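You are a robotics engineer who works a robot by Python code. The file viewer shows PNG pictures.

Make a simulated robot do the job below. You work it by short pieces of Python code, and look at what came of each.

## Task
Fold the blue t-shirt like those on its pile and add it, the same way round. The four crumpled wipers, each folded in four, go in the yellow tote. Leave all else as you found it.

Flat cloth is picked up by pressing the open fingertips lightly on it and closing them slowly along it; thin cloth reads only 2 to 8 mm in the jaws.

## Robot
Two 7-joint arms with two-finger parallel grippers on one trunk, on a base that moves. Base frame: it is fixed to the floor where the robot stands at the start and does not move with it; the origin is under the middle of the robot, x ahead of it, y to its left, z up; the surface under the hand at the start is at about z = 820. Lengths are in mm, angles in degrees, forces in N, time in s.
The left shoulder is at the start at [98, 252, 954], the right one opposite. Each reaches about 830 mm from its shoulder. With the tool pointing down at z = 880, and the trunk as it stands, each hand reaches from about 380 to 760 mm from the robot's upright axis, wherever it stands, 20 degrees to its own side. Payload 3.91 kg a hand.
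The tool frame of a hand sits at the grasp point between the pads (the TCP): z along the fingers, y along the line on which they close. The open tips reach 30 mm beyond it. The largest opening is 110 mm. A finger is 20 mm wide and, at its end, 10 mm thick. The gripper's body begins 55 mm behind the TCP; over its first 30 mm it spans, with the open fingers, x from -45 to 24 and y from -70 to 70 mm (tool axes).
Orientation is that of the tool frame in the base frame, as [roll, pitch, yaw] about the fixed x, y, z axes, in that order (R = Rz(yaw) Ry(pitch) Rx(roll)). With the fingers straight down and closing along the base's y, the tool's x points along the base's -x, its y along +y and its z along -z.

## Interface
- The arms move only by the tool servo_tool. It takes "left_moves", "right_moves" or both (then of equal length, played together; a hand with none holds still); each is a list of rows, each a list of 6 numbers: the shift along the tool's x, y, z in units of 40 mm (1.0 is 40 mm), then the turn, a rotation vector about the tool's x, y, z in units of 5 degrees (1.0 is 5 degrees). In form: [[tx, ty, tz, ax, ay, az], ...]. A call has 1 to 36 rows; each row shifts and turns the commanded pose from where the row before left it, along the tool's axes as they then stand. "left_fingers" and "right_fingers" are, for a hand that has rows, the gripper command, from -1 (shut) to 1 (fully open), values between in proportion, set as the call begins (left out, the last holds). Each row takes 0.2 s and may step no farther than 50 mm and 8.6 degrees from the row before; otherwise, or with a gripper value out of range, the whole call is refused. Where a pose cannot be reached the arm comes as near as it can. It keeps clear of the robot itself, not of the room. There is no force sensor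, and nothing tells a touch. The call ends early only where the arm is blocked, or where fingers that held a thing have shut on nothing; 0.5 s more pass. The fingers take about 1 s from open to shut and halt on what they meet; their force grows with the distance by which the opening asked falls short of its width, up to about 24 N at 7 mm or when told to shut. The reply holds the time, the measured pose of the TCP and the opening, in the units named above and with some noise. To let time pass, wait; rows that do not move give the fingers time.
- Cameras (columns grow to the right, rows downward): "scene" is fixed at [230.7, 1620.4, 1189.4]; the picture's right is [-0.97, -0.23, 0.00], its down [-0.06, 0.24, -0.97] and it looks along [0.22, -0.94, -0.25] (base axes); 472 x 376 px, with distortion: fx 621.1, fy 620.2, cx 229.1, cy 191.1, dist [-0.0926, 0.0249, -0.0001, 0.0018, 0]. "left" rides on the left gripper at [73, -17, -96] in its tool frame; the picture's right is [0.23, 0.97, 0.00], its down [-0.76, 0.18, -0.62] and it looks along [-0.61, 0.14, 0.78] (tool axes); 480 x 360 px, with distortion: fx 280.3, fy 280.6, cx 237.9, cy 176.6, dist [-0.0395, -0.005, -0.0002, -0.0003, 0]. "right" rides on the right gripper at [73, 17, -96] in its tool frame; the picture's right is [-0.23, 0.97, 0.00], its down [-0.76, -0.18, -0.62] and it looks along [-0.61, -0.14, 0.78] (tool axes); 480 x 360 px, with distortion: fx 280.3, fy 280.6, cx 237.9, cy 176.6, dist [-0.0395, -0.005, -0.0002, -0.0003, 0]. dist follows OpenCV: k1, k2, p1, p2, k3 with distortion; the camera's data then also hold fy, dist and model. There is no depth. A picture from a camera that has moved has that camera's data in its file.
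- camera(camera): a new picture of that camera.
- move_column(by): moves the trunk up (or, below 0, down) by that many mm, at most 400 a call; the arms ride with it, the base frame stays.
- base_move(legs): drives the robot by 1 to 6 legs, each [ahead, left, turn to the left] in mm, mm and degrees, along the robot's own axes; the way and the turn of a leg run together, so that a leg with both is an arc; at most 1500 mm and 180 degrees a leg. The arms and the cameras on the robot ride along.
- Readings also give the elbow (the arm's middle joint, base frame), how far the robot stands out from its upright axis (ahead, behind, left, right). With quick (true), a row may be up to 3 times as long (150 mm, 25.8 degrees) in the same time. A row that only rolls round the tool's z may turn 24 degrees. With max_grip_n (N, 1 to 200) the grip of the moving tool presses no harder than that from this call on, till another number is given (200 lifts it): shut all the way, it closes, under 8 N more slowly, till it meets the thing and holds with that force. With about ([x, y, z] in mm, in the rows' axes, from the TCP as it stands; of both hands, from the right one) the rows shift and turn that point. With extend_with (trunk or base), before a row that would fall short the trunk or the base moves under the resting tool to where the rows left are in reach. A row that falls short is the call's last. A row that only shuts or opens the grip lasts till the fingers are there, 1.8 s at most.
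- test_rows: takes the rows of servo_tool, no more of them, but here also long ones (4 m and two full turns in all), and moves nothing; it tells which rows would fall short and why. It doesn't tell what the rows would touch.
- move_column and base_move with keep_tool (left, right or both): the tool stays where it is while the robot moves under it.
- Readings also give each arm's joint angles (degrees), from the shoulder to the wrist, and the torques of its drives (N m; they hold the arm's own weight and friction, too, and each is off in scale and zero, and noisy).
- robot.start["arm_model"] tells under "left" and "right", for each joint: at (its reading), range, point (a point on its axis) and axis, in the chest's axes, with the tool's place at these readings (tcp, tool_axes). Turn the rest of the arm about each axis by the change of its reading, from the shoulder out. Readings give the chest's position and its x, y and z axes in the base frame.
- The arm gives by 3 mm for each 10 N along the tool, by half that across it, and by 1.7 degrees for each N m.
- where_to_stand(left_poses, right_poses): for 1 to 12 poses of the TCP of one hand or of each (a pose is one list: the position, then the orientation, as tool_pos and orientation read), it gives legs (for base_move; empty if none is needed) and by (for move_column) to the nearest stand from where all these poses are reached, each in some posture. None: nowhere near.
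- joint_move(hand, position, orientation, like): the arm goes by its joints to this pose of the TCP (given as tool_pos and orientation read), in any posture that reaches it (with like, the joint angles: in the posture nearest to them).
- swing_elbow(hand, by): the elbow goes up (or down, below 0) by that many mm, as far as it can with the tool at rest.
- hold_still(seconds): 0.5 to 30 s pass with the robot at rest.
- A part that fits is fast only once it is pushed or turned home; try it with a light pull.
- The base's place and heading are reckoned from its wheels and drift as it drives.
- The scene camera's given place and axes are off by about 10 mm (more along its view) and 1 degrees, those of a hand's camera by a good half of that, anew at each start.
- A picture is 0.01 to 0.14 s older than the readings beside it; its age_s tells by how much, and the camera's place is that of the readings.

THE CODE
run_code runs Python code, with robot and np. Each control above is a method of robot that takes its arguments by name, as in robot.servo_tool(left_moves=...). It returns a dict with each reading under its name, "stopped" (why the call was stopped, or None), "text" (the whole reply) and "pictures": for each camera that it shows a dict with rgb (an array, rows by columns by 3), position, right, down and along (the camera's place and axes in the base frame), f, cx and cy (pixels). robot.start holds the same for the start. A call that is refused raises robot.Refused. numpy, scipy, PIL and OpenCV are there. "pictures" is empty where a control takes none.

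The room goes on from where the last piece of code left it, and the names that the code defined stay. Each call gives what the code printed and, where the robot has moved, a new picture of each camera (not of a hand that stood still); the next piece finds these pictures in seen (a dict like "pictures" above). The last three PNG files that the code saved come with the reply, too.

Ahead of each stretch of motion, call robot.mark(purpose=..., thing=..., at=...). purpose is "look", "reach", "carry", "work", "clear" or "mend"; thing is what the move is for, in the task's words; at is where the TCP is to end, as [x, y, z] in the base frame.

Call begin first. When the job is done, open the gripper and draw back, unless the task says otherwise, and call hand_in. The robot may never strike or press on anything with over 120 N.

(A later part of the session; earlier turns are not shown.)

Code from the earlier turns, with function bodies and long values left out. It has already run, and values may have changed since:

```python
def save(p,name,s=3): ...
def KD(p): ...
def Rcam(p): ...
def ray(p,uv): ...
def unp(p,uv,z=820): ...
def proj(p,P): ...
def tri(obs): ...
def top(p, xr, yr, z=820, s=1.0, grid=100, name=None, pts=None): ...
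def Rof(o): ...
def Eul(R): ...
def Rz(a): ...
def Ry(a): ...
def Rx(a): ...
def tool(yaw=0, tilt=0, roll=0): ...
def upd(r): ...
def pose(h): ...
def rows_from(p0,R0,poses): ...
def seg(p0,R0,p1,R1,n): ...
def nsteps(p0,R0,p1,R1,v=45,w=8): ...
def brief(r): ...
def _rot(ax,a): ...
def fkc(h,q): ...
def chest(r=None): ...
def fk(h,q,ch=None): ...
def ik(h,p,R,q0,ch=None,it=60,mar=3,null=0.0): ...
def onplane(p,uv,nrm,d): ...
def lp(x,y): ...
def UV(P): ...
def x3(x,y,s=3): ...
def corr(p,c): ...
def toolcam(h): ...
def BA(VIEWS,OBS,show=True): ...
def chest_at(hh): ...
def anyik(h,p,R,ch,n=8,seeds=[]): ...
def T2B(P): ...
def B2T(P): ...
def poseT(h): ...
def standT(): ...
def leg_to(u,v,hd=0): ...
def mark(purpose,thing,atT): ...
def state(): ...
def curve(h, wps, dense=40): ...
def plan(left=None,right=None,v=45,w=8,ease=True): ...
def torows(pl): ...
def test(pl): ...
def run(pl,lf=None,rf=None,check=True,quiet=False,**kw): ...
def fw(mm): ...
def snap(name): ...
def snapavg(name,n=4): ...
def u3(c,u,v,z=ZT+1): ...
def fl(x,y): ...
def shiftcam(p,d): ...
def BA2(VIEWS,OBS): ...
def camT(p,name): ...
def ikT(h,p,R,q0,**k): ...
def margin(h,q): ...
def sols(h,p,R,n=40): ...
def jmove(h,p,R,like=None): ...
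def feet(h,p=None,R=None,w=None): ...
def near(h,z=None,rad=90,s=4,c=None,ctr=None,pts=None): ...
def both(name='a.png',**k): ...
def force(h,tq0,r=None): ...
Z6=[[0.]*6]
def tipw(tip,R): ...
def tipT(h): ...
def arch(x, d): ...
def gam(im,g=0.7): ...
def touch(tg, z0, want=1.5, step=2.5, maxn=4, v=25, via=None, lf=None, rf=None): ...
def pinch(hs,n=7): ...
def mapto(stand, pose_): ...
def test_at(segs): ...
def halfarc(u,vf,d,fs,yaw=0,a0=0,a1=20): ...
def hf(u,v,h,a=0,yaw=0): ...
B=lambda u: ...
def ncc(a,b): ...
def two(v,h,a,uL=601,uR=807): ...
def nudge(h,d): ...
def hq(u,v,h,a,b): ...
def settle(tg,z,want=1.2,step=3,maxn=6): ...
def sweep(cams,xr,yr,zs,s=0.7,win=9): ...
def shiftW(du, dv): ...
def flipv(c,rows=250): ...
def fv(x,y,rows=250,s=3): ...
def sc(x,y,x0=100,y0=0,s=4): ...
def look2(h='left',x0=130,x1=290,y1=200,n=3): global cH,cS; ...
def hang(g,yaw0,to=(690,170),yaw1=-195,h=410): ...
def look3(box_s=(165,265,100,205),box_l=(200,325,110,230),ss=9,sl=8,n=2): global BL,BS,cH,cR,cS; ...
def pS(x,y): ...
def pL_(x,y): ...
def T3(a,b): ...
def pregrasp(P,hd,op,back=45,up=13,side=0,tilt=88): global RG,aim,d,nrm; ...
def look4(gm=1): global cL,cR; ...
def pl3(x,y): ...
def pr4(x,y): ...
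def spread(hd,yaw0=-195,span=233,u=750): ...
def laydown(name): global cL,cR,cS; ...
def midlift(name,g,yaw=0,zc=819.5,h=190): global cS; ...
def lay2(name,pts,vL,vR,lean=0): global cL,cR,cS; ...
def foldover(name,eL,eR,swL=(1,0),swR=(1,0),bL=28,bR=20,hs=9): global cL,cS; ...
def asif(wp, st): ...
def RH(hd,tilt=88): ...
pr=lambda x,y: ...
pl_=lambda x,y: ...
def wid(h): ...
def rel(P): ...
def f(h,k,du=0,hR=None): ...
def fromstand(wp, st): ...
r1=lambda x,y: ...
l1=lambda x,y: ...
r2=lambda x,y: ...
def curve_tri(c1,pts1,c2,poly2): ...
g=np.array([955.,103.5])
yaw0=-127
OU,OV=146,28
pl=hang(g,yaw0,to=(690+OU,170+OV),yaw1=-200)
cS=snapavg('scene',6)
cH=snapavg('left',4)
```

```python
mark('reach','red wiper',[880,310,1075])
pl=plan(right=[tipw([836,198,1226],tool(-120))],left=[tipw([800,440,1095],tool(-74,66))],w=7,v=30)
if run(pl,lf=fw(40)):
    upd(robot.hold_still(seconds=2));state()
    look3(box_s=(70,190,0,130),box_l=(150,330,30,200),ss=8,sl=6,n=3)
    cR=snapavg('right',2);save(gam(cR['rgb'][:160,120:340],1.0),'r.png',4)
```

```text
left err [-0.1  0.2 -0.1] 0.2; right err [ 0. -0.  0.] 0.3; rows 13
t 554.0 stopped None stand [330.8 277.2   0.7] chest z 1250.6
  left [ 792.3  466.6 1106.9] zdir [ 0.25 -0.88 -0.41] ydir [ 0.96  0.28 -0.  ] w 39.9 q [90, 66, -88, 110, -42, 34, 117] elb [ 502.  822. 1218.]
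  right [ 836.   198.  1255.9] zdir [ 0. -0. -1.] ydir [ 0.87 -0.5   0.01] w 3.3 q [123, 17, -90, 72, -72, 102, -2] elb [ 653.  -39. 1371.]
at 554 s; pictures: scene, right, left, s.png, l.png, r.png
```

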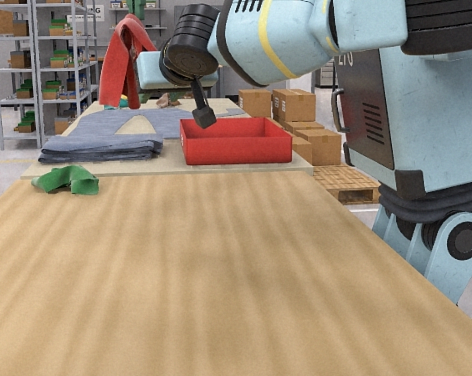

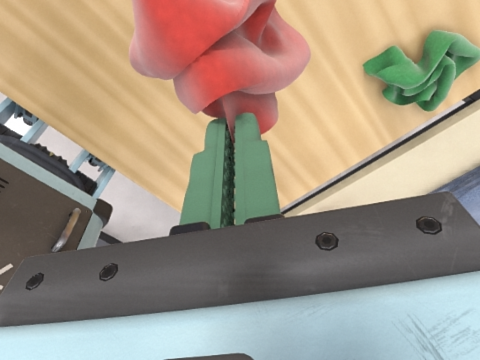

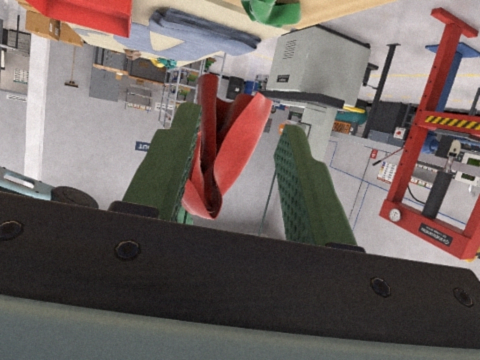

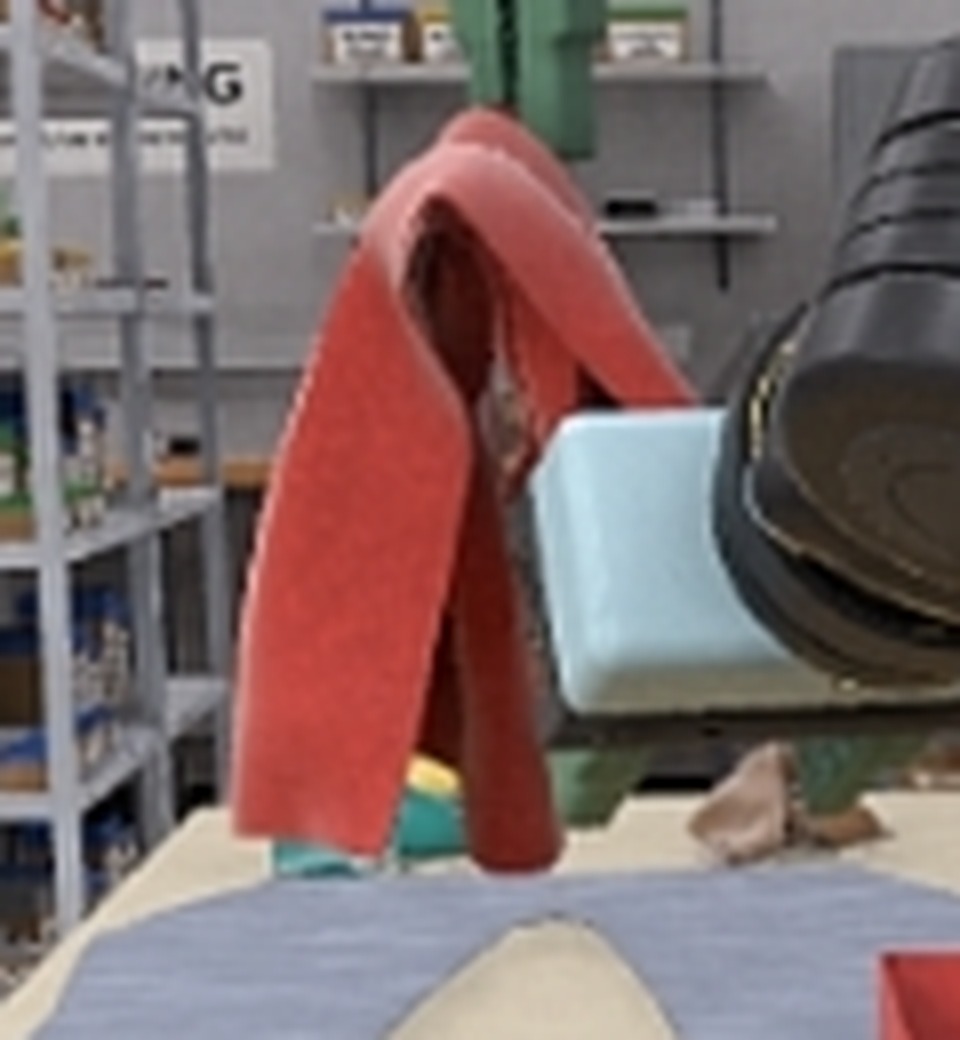

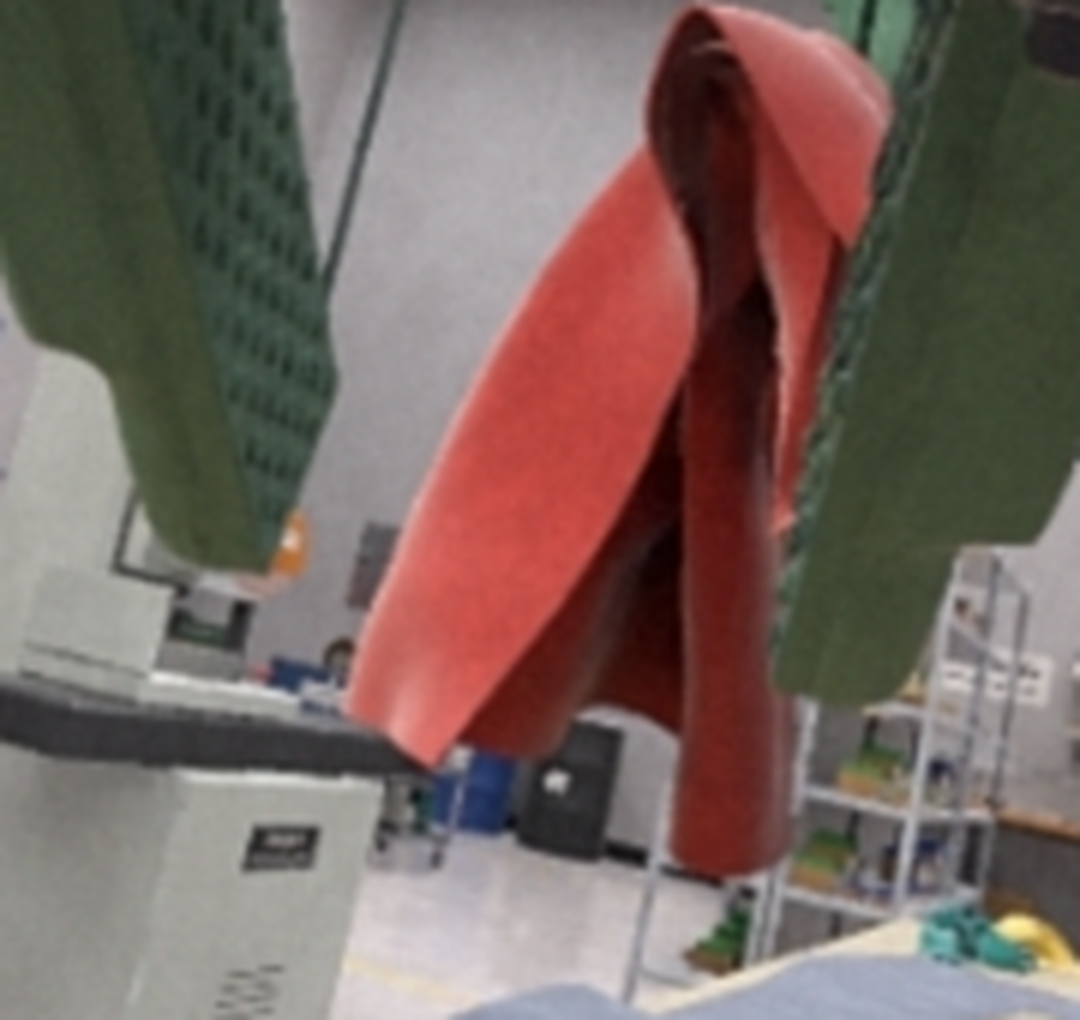

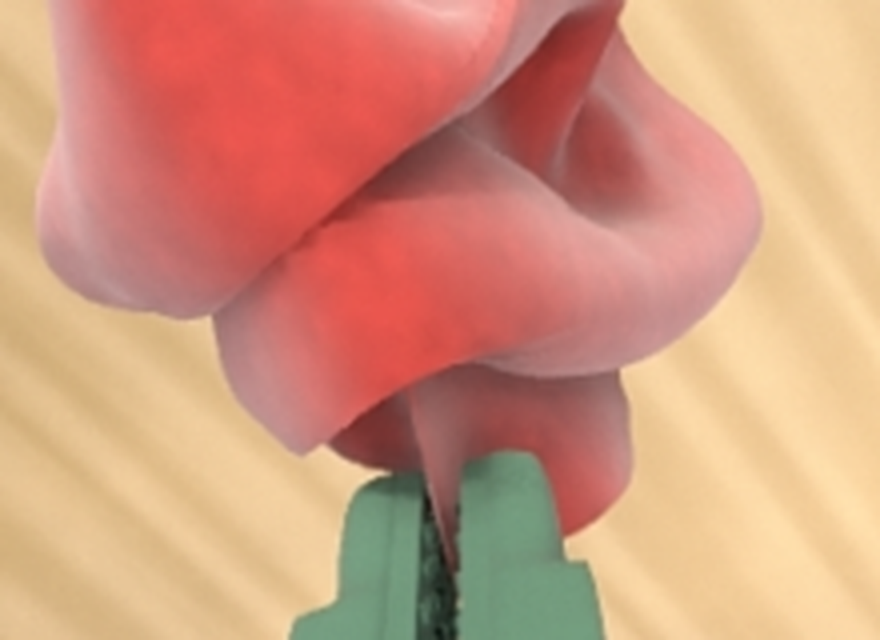

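```python
K=T3((380,857),(435,767));Kb=T3((235,833),(347,712));Ke=T3((470,430),(697,300));Kf=T3((425,680),(570,590))
Kq=T3((515,872),(725,875))
```

```text
(380, 857) (435, 767) [ 873.  284. 1065.] [array([-0. ,  0.2]), array([-0.1,  0.3])] dist 186.0 right cam [[195. -62.]]
(235, 833) (347, 712) [ 909.  253. 1069.] [array([-0.,  0.]), array([-0. ,  0.1])] dist 182.0 right cam [[254. -65.]]
(470, 430) (697, 300) [ 850.  264. 1162.] [array([-0.1,  0.1]), array([-0.1,  0.1])] dist 93.0 right cam [[175.  -7.]]
(425, 680) (570, 590) [ 863.  262. 1103.] [array([-0.3,  0.8]), array([-0.8,  1.2])] dist 142.0 right cam [[201. -27.]]
(515, 872) (725, 875) [ 847.  166. 1049.] [array([ 0. , -0.1]), array([ 0. , -0.1])] dist 180.0 right cam [[262.  63.]]
at 554 s; pictures: none, as the robot has not moved
```

```python
hd=-52;RG=tool(hd,88);d=RG[:,2];nrm=RG[:,1]
aim=np.array([869,278,1081.])+nrm*4
pre=aim-d*48
mark('reach','red wiper',aim)
pl=plan(left=[tipw([818,375,1088],tool(-62,79)),tipw(pre,RG)],v=[35,25])
if run(pl,lf=fw(36)):
    state()
    look3(box_s=(70,190,0,130),box_l=(120,360,120,360),ss=8,sl=4,n=2)
```

```text
left err [ 0.1 -0.5  1.1] 0.1; rows 6
t 556.0 stopped None stand [330.8 277.2   0.7] chest z 1250.6
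  left [ 824.3  341.4 1084.8] zdir [ 0.61 -0.79 -0.04] ydir [0.79 0.62 0.  ] w 36.0 q [76, 48, -88, 114, -43, -16, 112] elb [ 563.  759. 1146.]
  right [ 836.   198.1 1256.1] zdir [ 0. -0. -1.] ydir [ 0.87 -0.5   0.01] w 3.3 q [123, 17, -90, 72, -72, 102, -2] elb [ 653.  -39. 1372.]
at 556 s; pictures: scene, left, s.png, l.png
```

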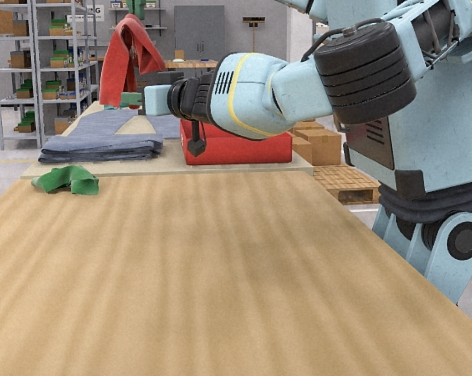

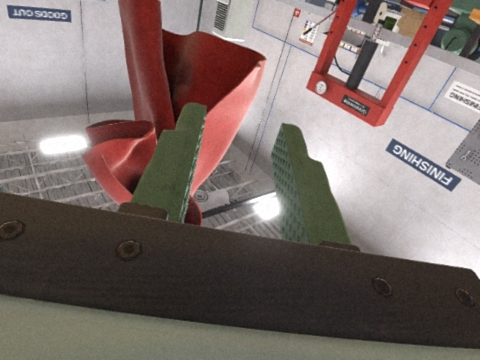

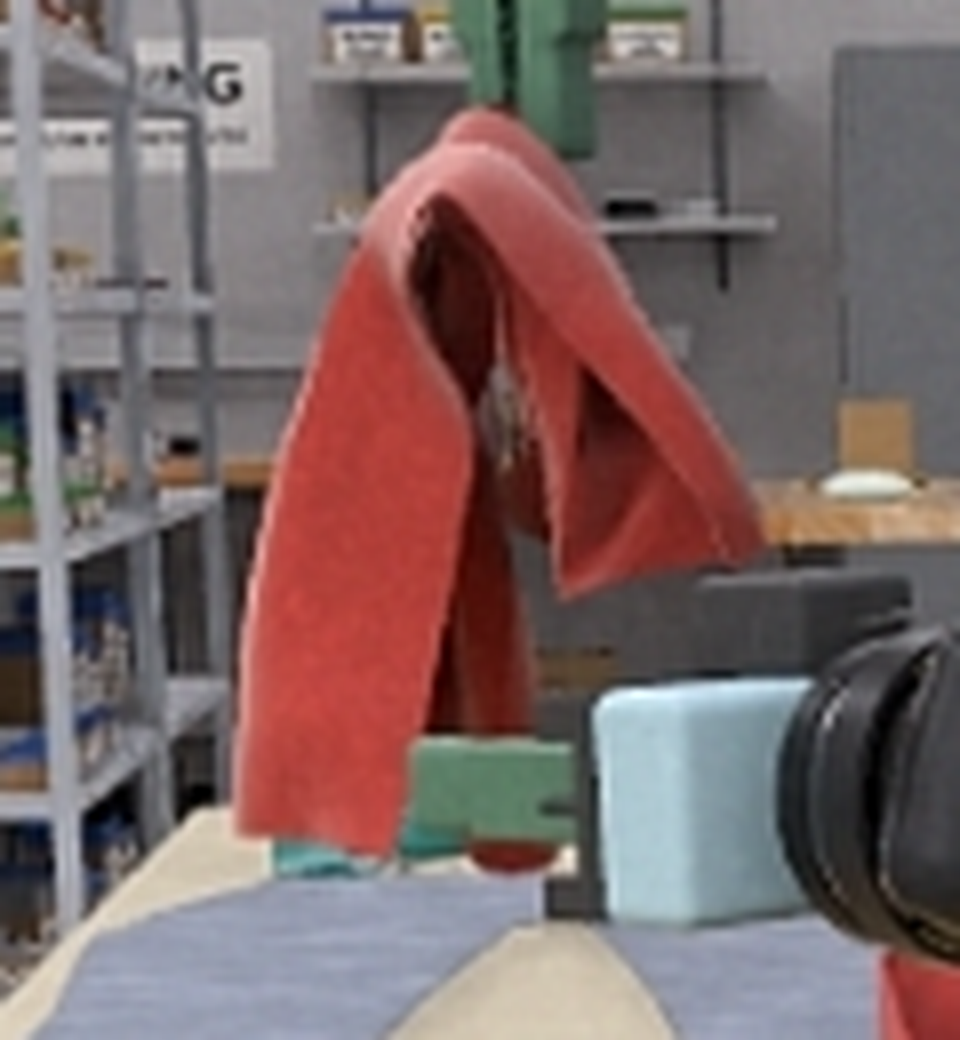

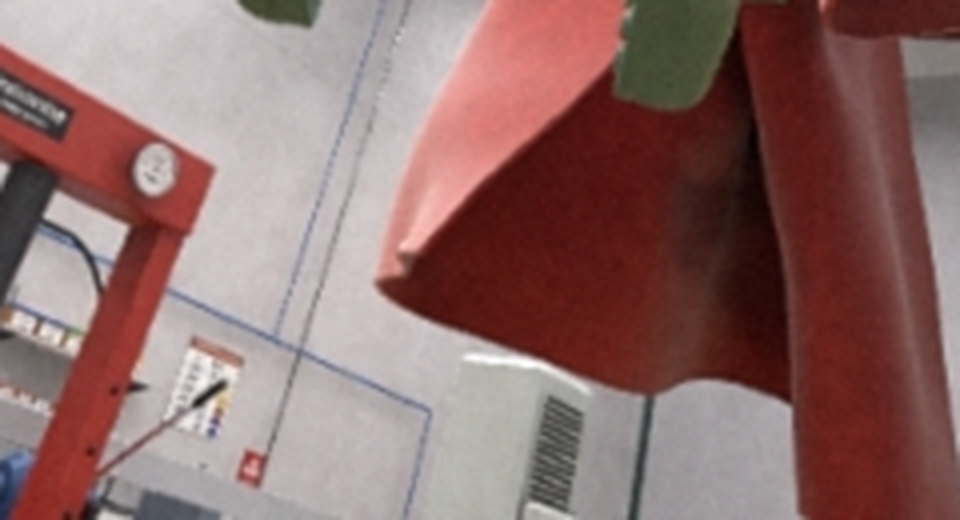

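```python
pT,RT=poseT('left');tp=tipT('left')
for nm,a,b in [('corner',(388,857),(403,260)),('outer',(237,833),(378,283)),('edge',(415,750),(520,150))]:
    P=T3(a,b);print(nm,rel(P))
print('old K',rel(K),rel(Kb),rel(Kf))
```

```text
(388, 857) (403, 260) [ 872.  288. 1064.] [array([-0.5,  1.2]), array([-2.5,  3.4])] dist 189.0 right cam [[191. -65.]]
corner ahead 42 side(+far) 5 up -19
(237, 833) (378, 283) [ 908.  257. 1068.] [array([-0.2,  0.4]), array([-0.7,  1. ])] dist 183.0 right cam [[251. -69.]]
outer ahead 89 side(+far) 14 up -12
(415, 750) (520, 150) [ 866.  274. 1087.] [array([-0.8,  1.3]), array([-3.1,  3.5])] dist 162.0 right cam [[196. -44.]]
edge ahead 49 side(+far) -8 up 5
old K ahead 46 side(+far) 3 up -17 ahead 92 side(+far) 12 up -12 ahead 55 side(+far) -18 up 21
at 556 s; pictures: none, as the robot has not moved
```

```python
tgt=tp+RT[:,2]*74+RT[:,1]*(-1)
run(plan(left=[tipw(tgt,RG)],v=22))
pinch(['left'],200);state()
look3(box_s=(70,190,0,130),box_l=(120,360,120,360),ss=8,sl=4,n=1)
```

```text
left err [-0.3  0.  -0.6] 0.3; rows 5
pinch {'left': 2.1} None 558.3
t 558.3 stopped None stand [330.8 277.2   0.7] chest z 1250.6
  left [ 868.7  282.7 1081.2] zdir [ 0.61 -0.79 -0.03] ydir [0.79 0.61 0.  ] w 2.1 q [78, 36, -88, 102, -40, -16, 110] elb [ 607.  701. 1136.]
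  right [ 836.   198.  1255.9] zdir [ 0. -0. -1.] ydir [ 0.87 -0.5   0.01] w 3.3 q [123, 17, -90, 72, -72, 102, -2] elb [ 653.  -39. 1371.]
at 559 s; pictures: scene, left, s.png, l.png
```

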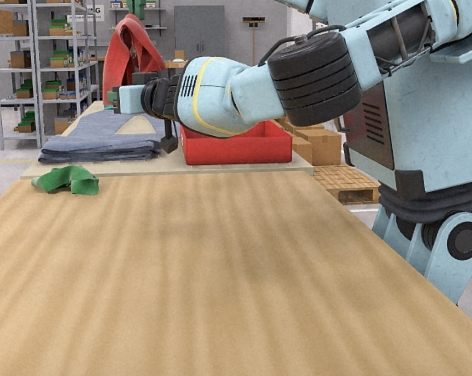

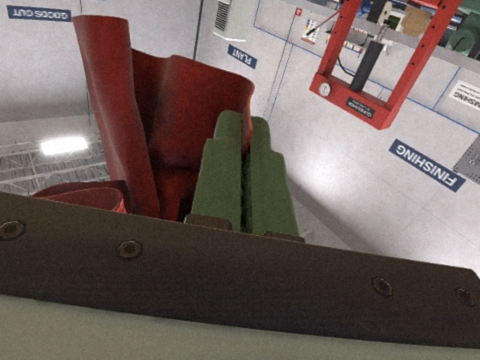

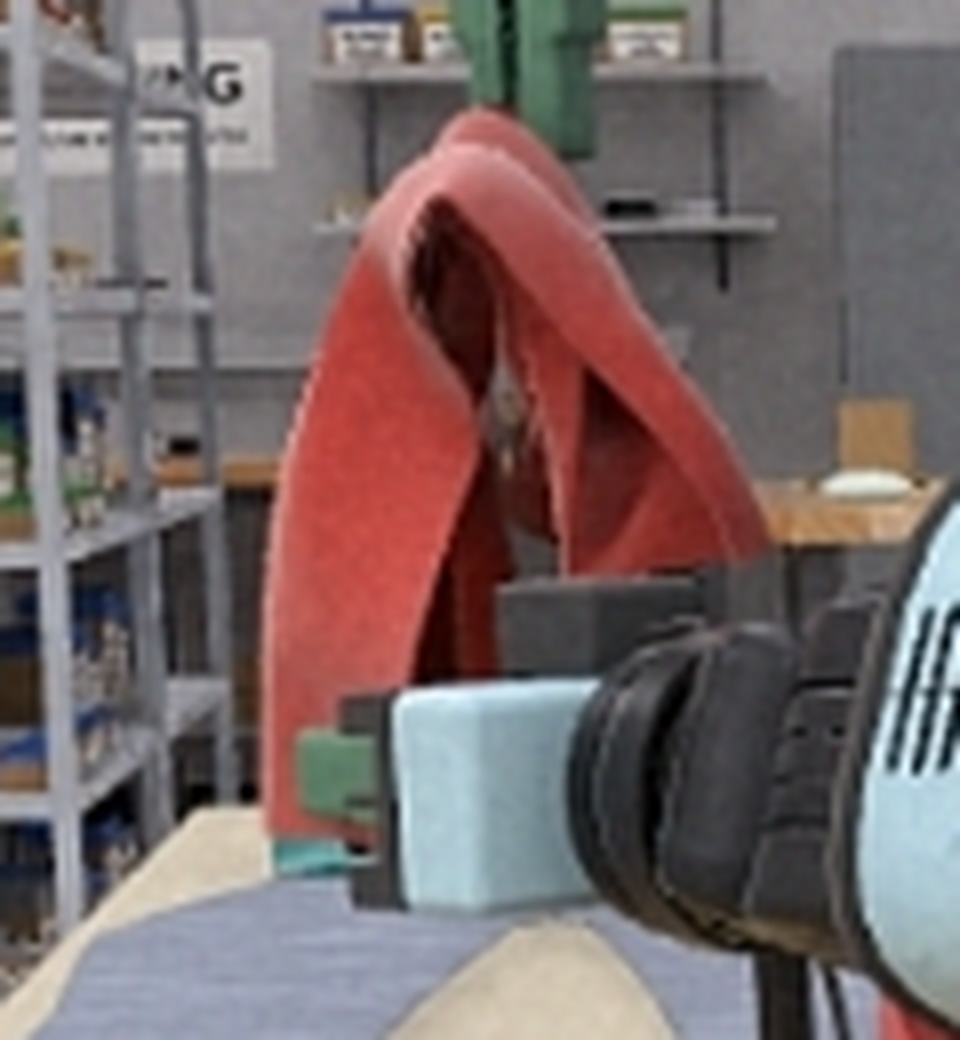

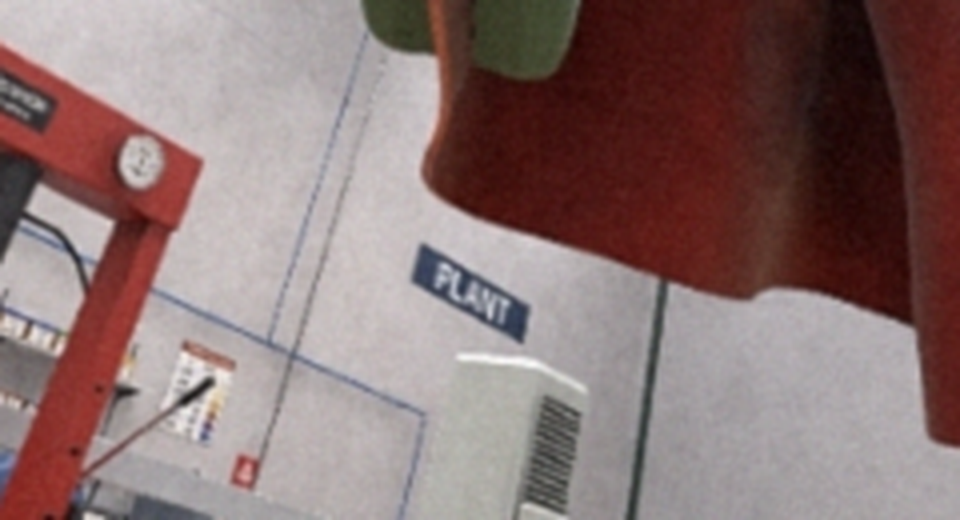

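```python
mark('work','red wiper',[836,430,1262])
L=[tipw([880,330,1105],tool(-62,68)),tipw([858,395,1170],tool(-77,38)),tipw([836,425,1232],tool(-90,6))]
pl=plan(left=L,v=30)
if run(pl):
    state();cS=snapavg('scene',2);cL=snapavg('left',1)
    save(gam(cS['rgb'][0:200,50:220],0.9),'s.png',5)
```

```text
left err [0.8 0.1 0.3] 0.5; rows 13
t 562.0 stopped None stand [330.8 277.2   0.7] chest z 1249.6
  left [ 836.8  428.2 1262.1] zdir [-0.01 -0.1  -0.99] ydir [ 1.    0.   -0.01] w 2.1 q [144, 21, -126, 76, -42, 82, 130] elb [ 588.  627. 1453.]
  right [ 836.1  198.2 1255.8] zdir [ 0. -0. -1.] ydir [ 0.87 -0.5   0.01] w 3.3 q [124, 17, -90, 72, -72, 102, -2] elb [ 654.  -40. 1371.]
at 563 s; pictures: scene, left, s.png
```

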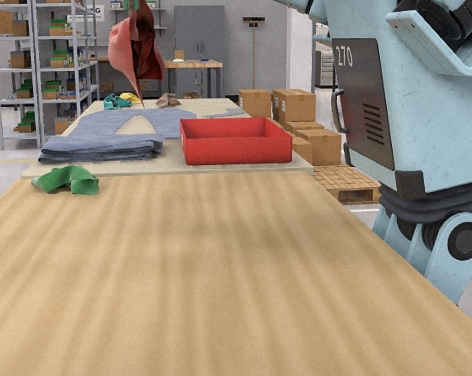

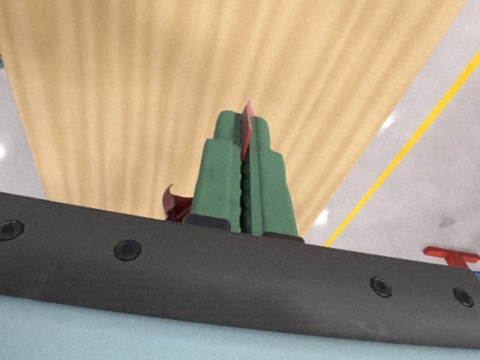

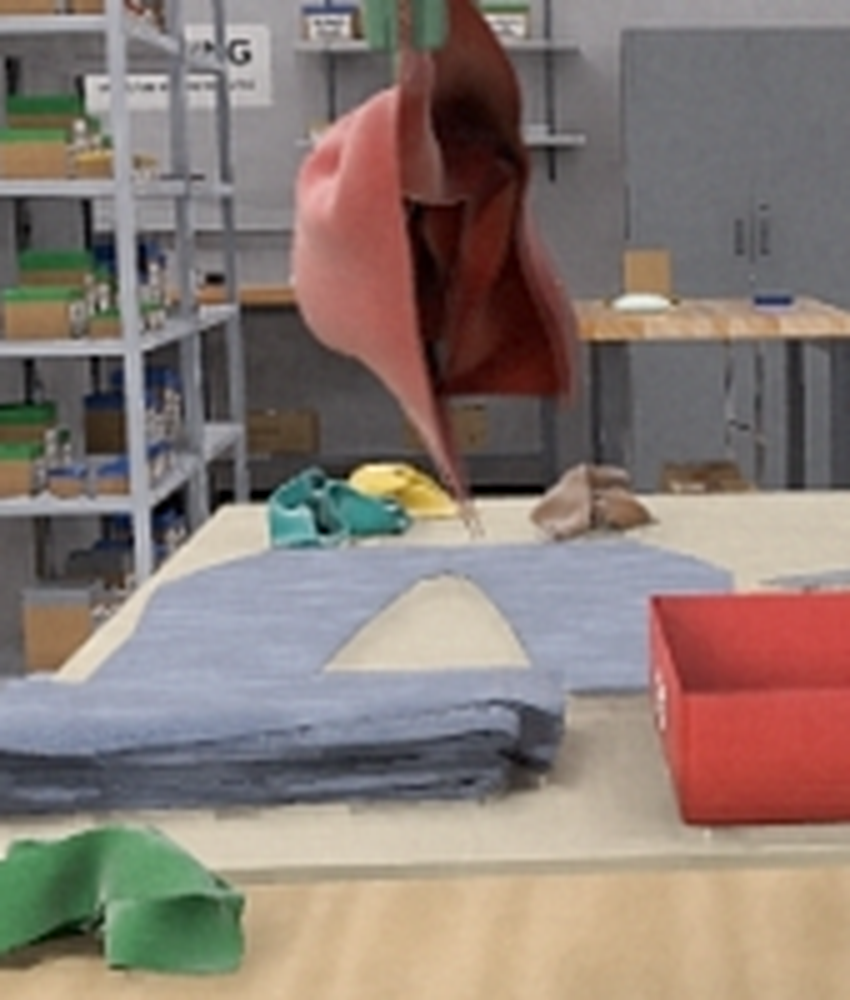

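```python
mark('reach','red wiper',[765,195,1020])
upd(robot.servo_tool(right_moves=Z6,right_fingers=fw(50)))
Rw=[tipw([815,185,1170],RH(63,30)),tipw([785,200,1085],RH(68,62)),tipw([768,222,1022],RH(72,92))]
if run(plan(right=Rw,v=35,w=8.4)):
    upd(robot.hold_still(seconds=2));state()
    cS=snapavg('scene',3);cR=snapavg('right',3);cL=snapavg('left',3)
    save(gam(cS['rgb'][:230,50:210],0.9),'s.png',4);save(gam(cR['rgb'][:200,100:400],0.9),'r.png',4);save(gam(cL['rgb'][:240,120:360],1),'l.png',4)
```

```text
right err [-1.1  0.7  0. ] 0.4; rows 13
t 569.6 stopped None stand [330.8 277.2   0.7] chest z 1250.2
  left [ 836.8  427.9 1261.7] zdir [-0.01 -0.1  -0.99] ydir [ 1.    0.   -0.01] w 2.1 q [144, 21, -126, 76, -42, 82, 130] elb [ 588.  627. 1453.]
  right [ 757.9  194.3 1020.8] zdir [0.31 0.95 0.04] ydir [ 0.95 -0.31 -0.  ] w 50.1 q [34, 45, -46, 109, -42, 25, -90] elb [ 470. -194. 1024.]
at 573 s; pictures: scene, right, s.png, r.png, l.png
```

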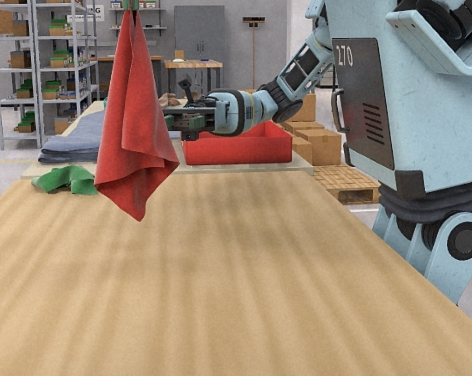

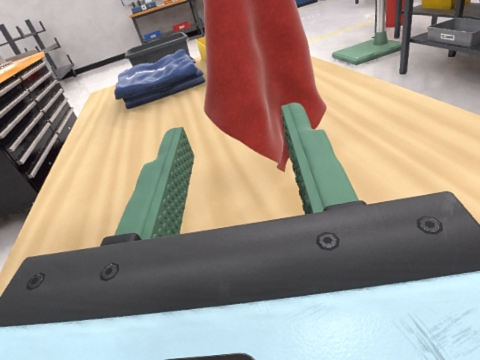

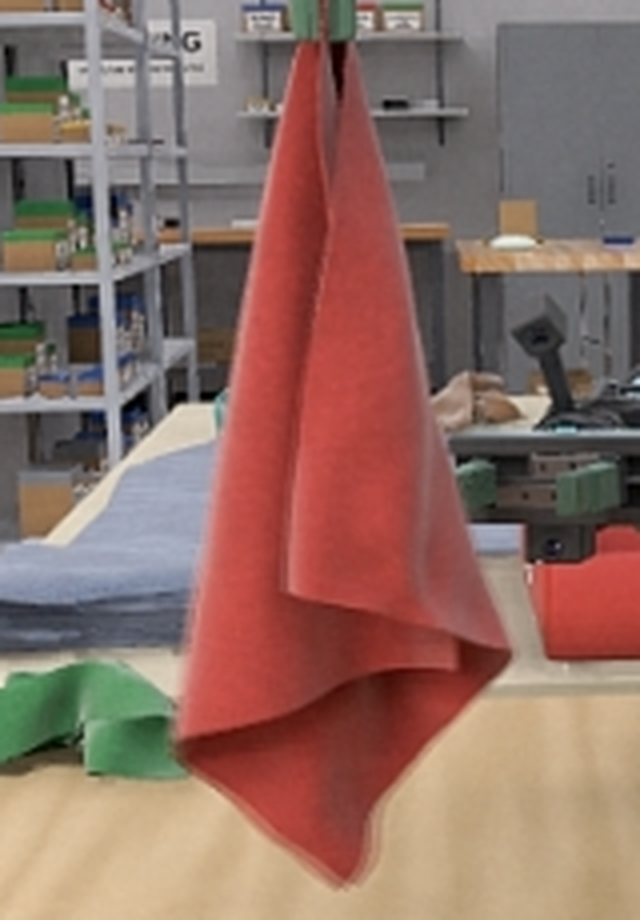

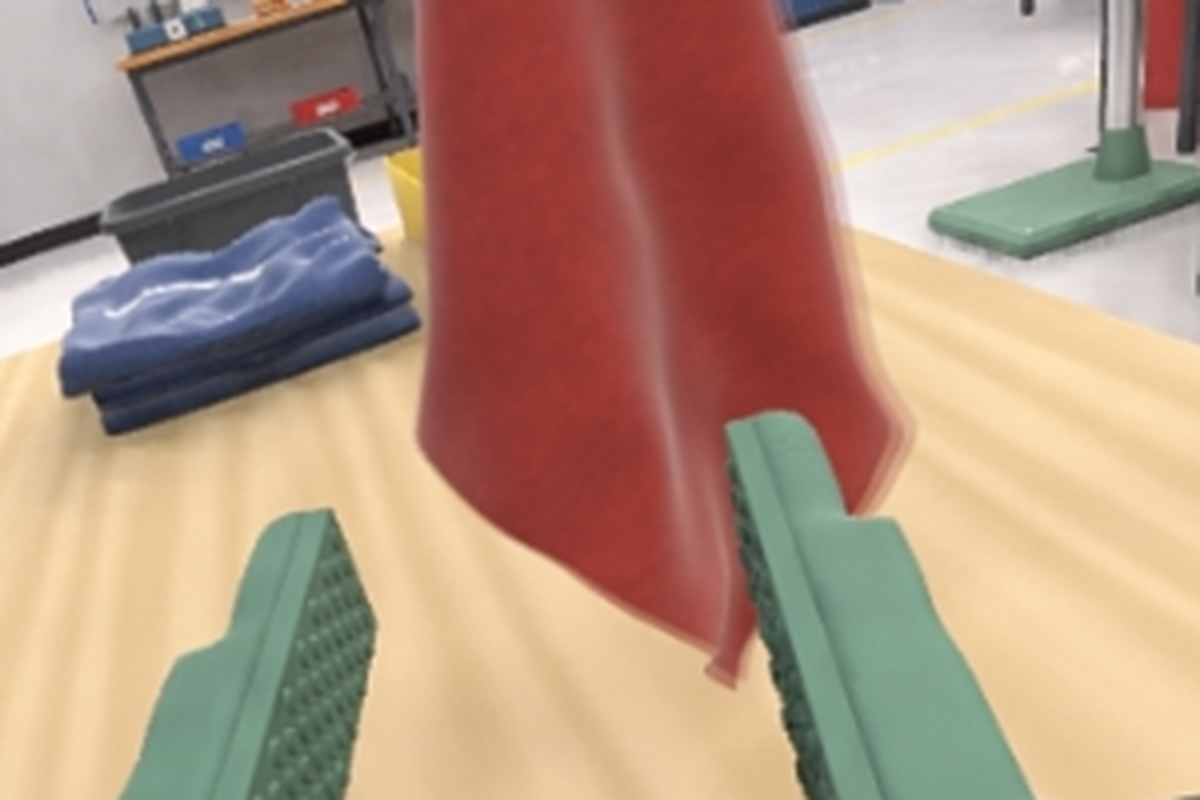

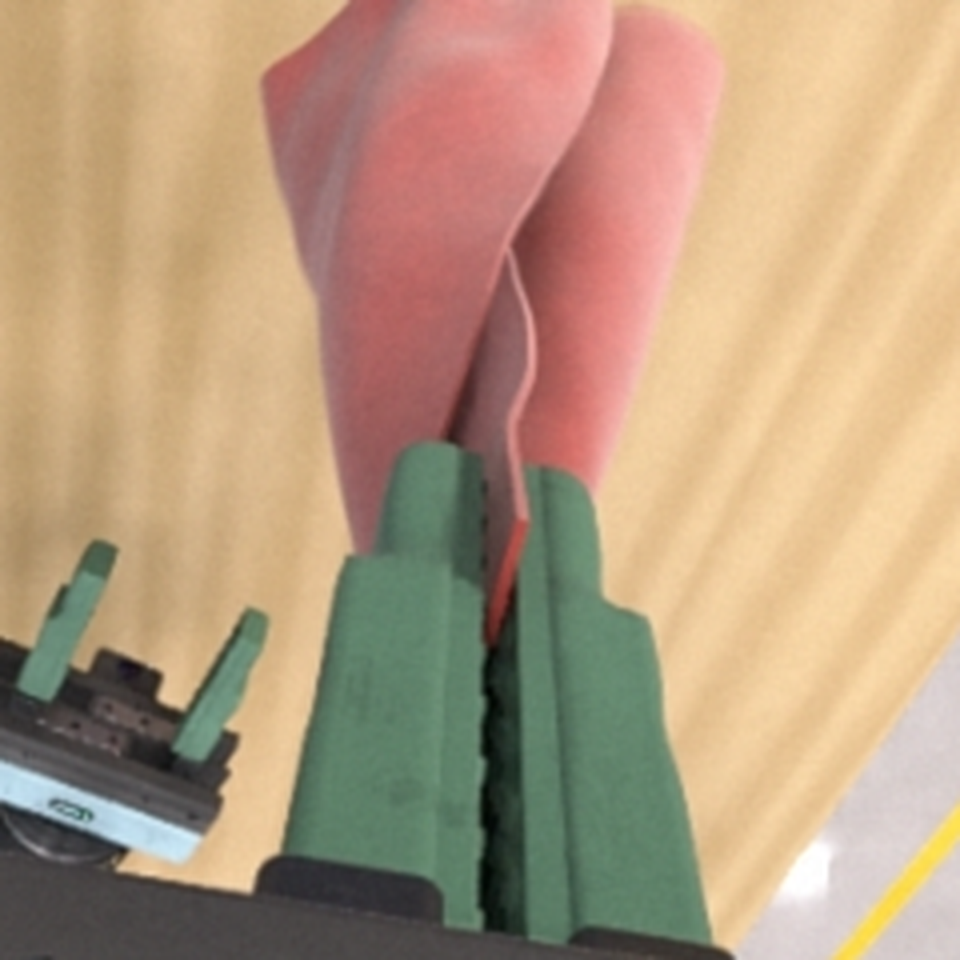

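```python
mark('reach','red wiper',[850,400,1010])
pl=plan(left=[tipw([836,440,1236],tool(-205,0))],right=[tipw([795,240,1030],RH(70,94))],w=8)
if run(pl,rf=fw(44)):
    upd(robot.hold_still(seconds=3));state()
    cS=snapavg('scene',3);cR=snapavg('right',3);cL=snapavg('left',3)
    save(gam(cS['rgb'][:230,50:210],0.9),'s.png',4);save(gam(cR['rgb'][:200,100:400],0.8),'r.png',4);save(gam(cL['rgb'][:240,120:360],1),'l.png',4)
```

```text
left err [0.3 0.3 0. ] 0.2; right err [-0.5  0.1  0.3] 0.4; rows 16
t 580.2 stopped None stand [330.8 277.2   0.7] chest z 1251.1
  left [ 836.3  440.3 1265.8] zdir [ 0. -0. -1.] ydir [-0.43 -0.9   0.  ] w 2.1 q [134, 25, -108, 76, -60, 95, 22] elb [ 609.  645. 1413.]
  right [ 784.3  211.8 1028.3] zdir [0.34 0.94 0.07] ydir [ 0.94 -0.34 -0.  ] w 44.1 q [37, 40, -47, 105, -42, 24, -89] elb [ 490. -172. 1017.]
at 581 s; pictures: scene, right, left, s.png, r.png, l.png
```

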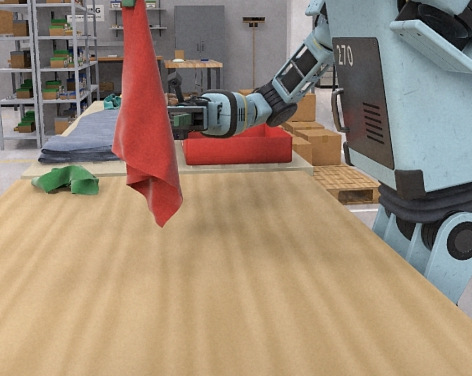

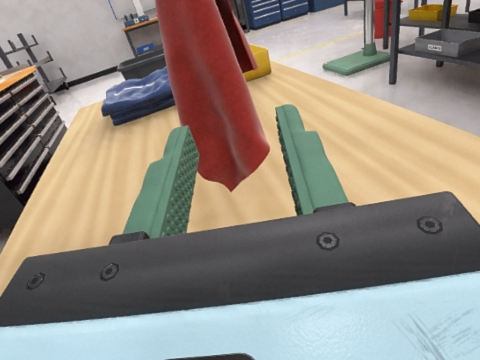

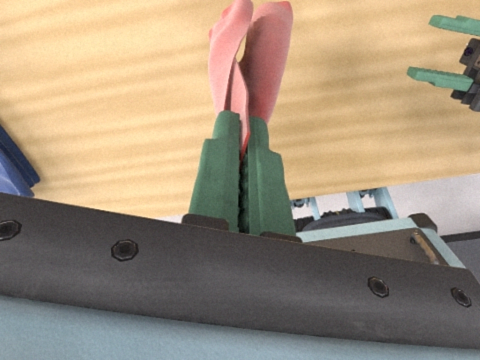

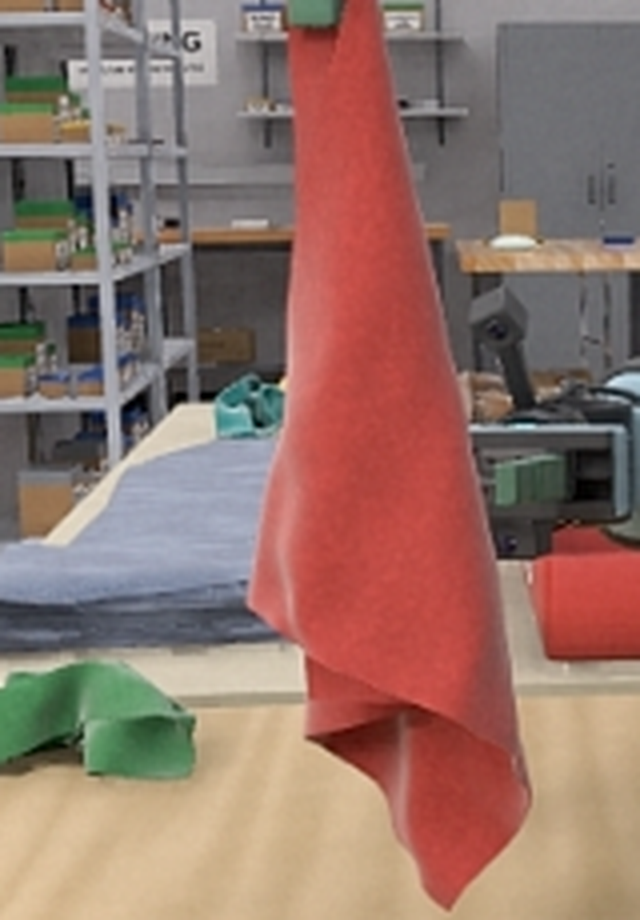

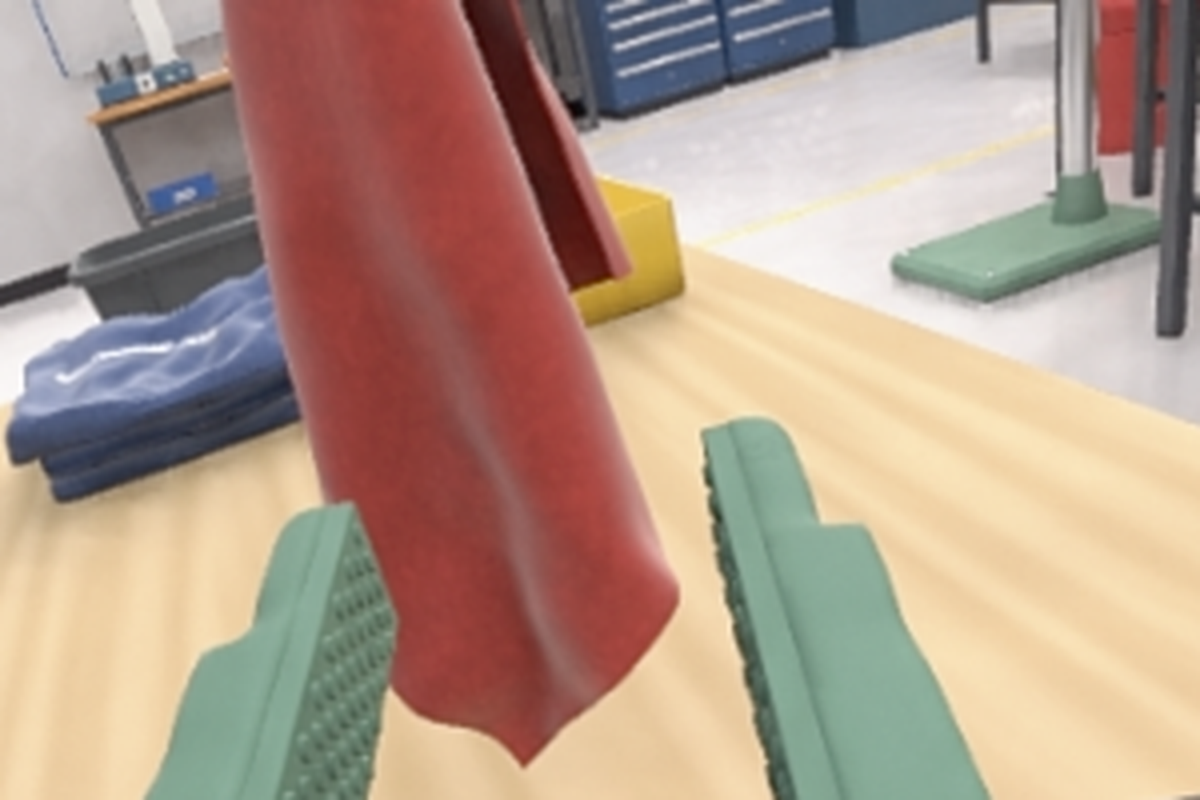

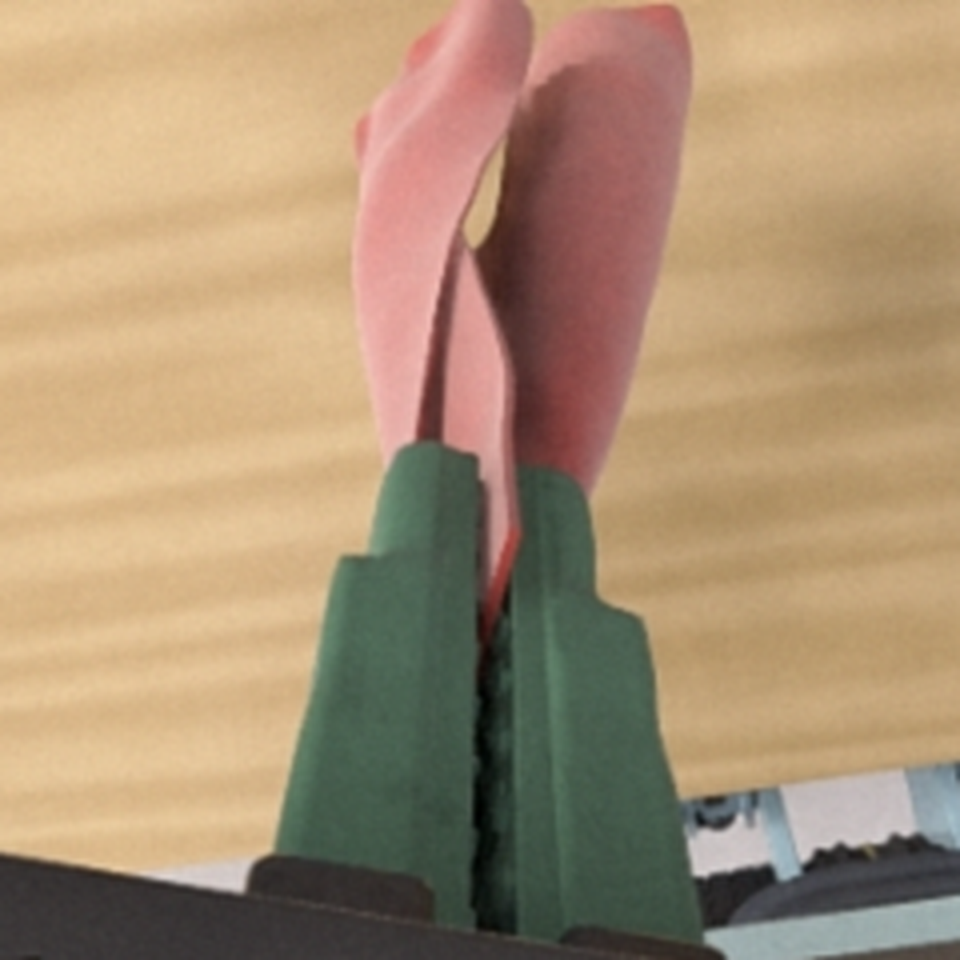

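```python
cS=snapavg('scene',3);cR=snapavg('right',3);cL=snapavg('left',3)
save(gam(cR['rgb'][0:110,200:290],0.7),'r.png',10);save(gam(cS['rgb'][100:200,100:170],0.8),'s.png',10);save(gam(cL['rgb'][0:80,195:305],1.3),'l.png',9)
ps=lambda x,y:(50+x/4-.5,y/4-.5)
for nm,o in [('corner',[(cS,ps(248,603)),(cR,pr(630,272))]),('inner fold',[(cS,ps(307,738)),(cR,pr(680,595)),(cL,pl_(675,8))]),('bottom',[(cS,ps(450,912)),(cR,pr(524,767))])]:
    P,e=tri(o);print(nm,P.round(0),e,np.linalg.norm(P-tipT('left')).round(0),((proj(cL,P)[0]-[120,0]+.5)*4).round(0))
```

```text
corner [ 878.  423. 1010.] [array([-1.5, -1.5]), array([-1.5,  2.7])] 230.0 [520. -48.]
inner fold [854. 374. 938.] [array([1.5, 0.4]), array([-4.6, -0.6]), array([ 1.2, -6.5])] 306.0 [680. -18.]
bottom [802. 414. 869.] [array([-3.1, -0.3]), array([-3.5,  1.8])] 369.0 [571. 135.]
at 581 s; pictures: r.png, s.png, l.png
```

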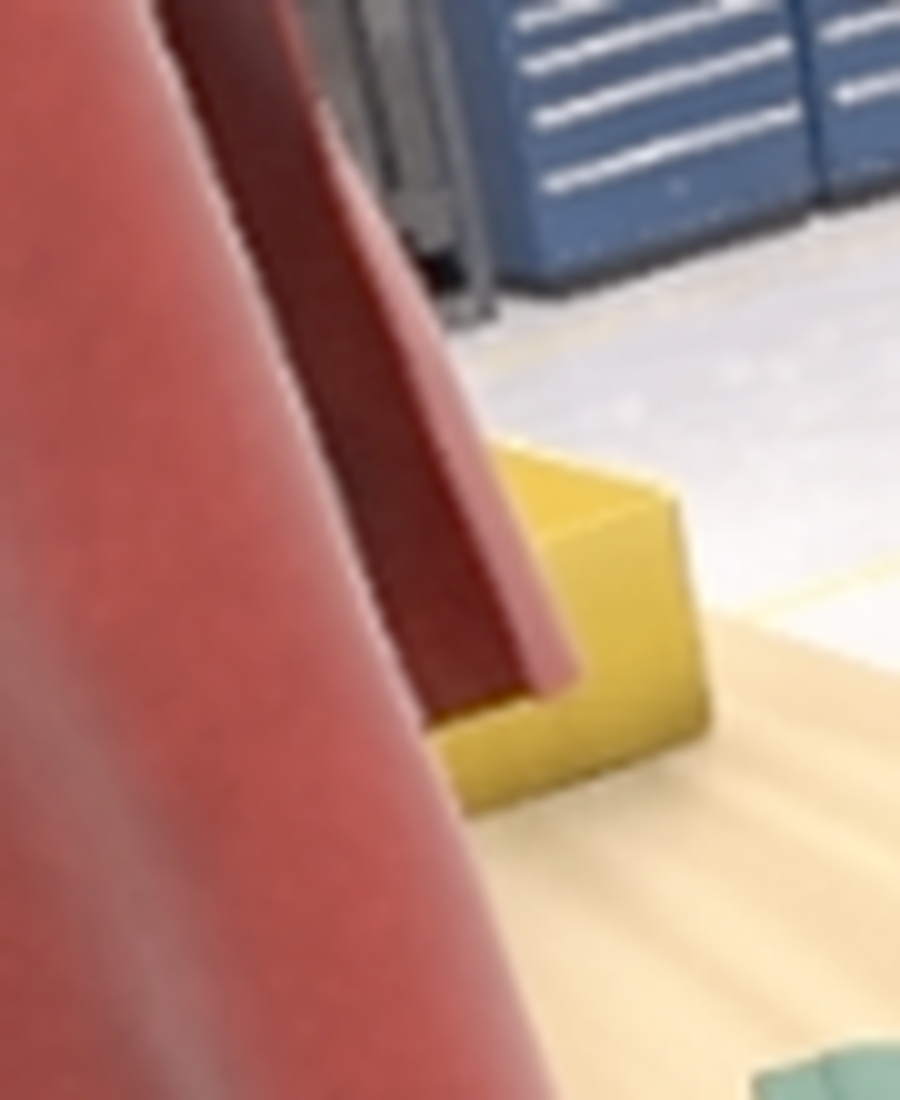

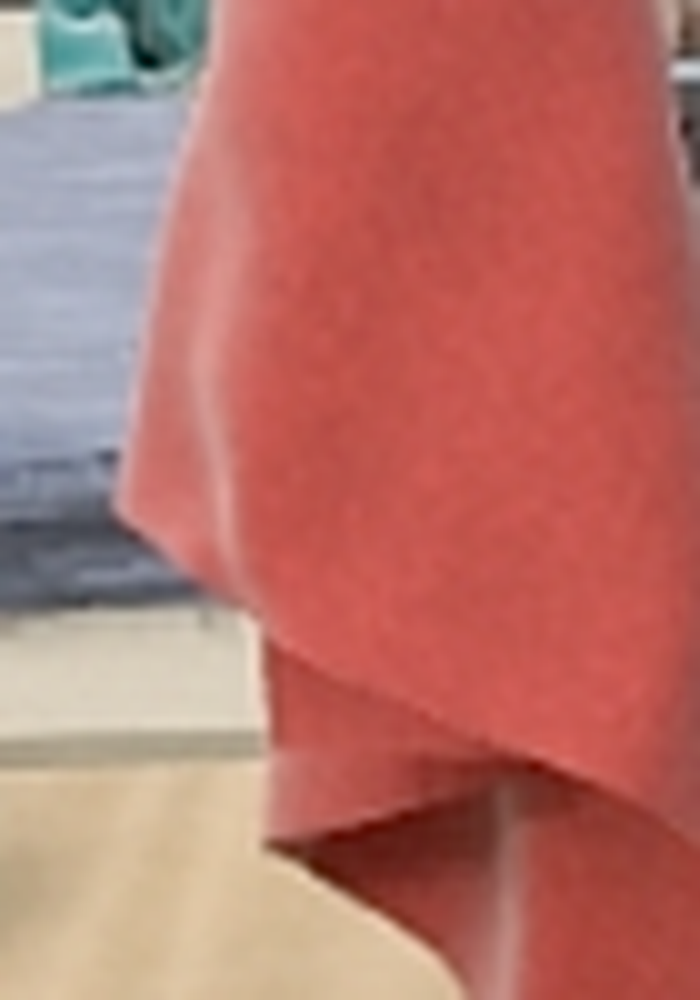

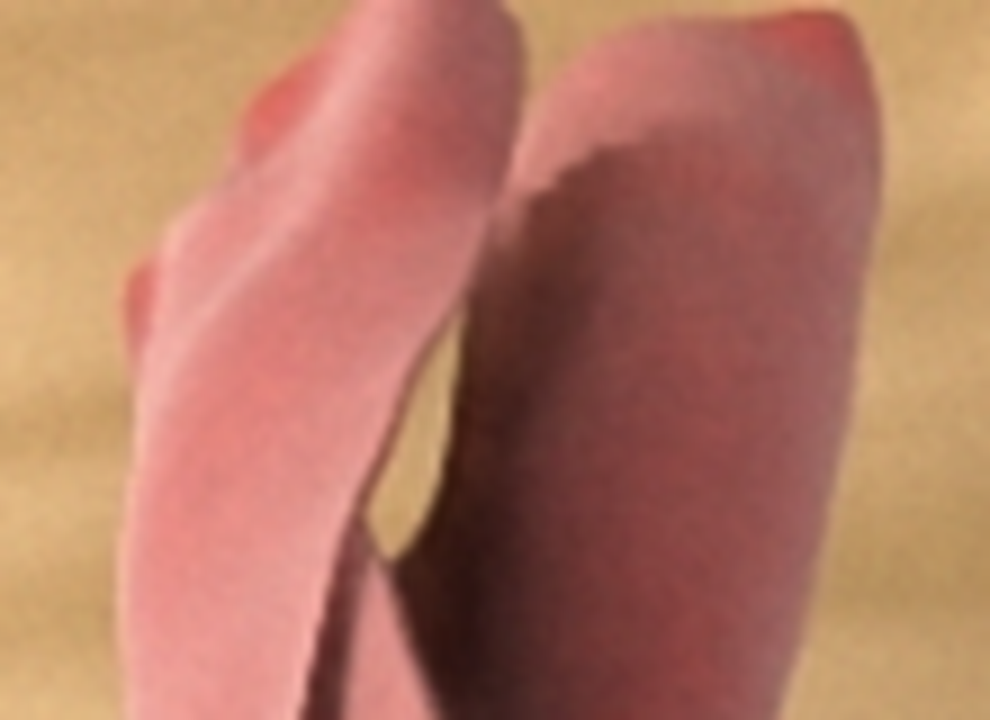

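```python
hd=90;RG=RH(hd,90);d=RG[:,2];nrm=RG[:,1]
aim=np.array([876,413,1024.]);pre=aim-d*62
W_=[tipw([850,295,1027],RH(82,92)),tipw(pre,RG)]
print(test(plan(right=W_+[tipw(aim+d*30,RG)],v=45)))
mark('reach','red wiper',aim)
cRa=cR
if run(plan(right=W_,v=[32,22]),rf=fw(32)):
    state()
    cS=snapavg('scene',3);cR=snapavg('right',3);cL=snapavg('left',3)
    save(gam(cR['rgb'][0:200,130:350],0.7),'r.png',5);save(gam(cS['rgb'][100:200,80:170],0.8),'s.png',10);save(gam(cL['rgb'][0:120,195:375],1.3),'l.png',6)
```

```text
every row is in reach
right err [-0.2 -0.4  0.5] 0.4; rows 7
t 582.6 stopped None stand [330.8 277.2   0.7] chest z 1251.1
  left [ 836.3  440.1 1265.9] zdir [ 0. -0. -1.] ydir [-0.43 -0.9   0.  ] w 2.1 q [134, 25, -108, 76, -60, 95, 22] elb [ 609.  645. 1413.]
  right [ 875.8  320.6 1024.5] zdir [0.01 1.   0.  ] ydir [ 1.   -0.01  0.  ] w 32.1 q [61, 14, -55, 62, -43, 54, -91] elb [ 614.  -31. 1051.]
at 583 s; pictures: scene, right, r.png, s.png, l.png
```

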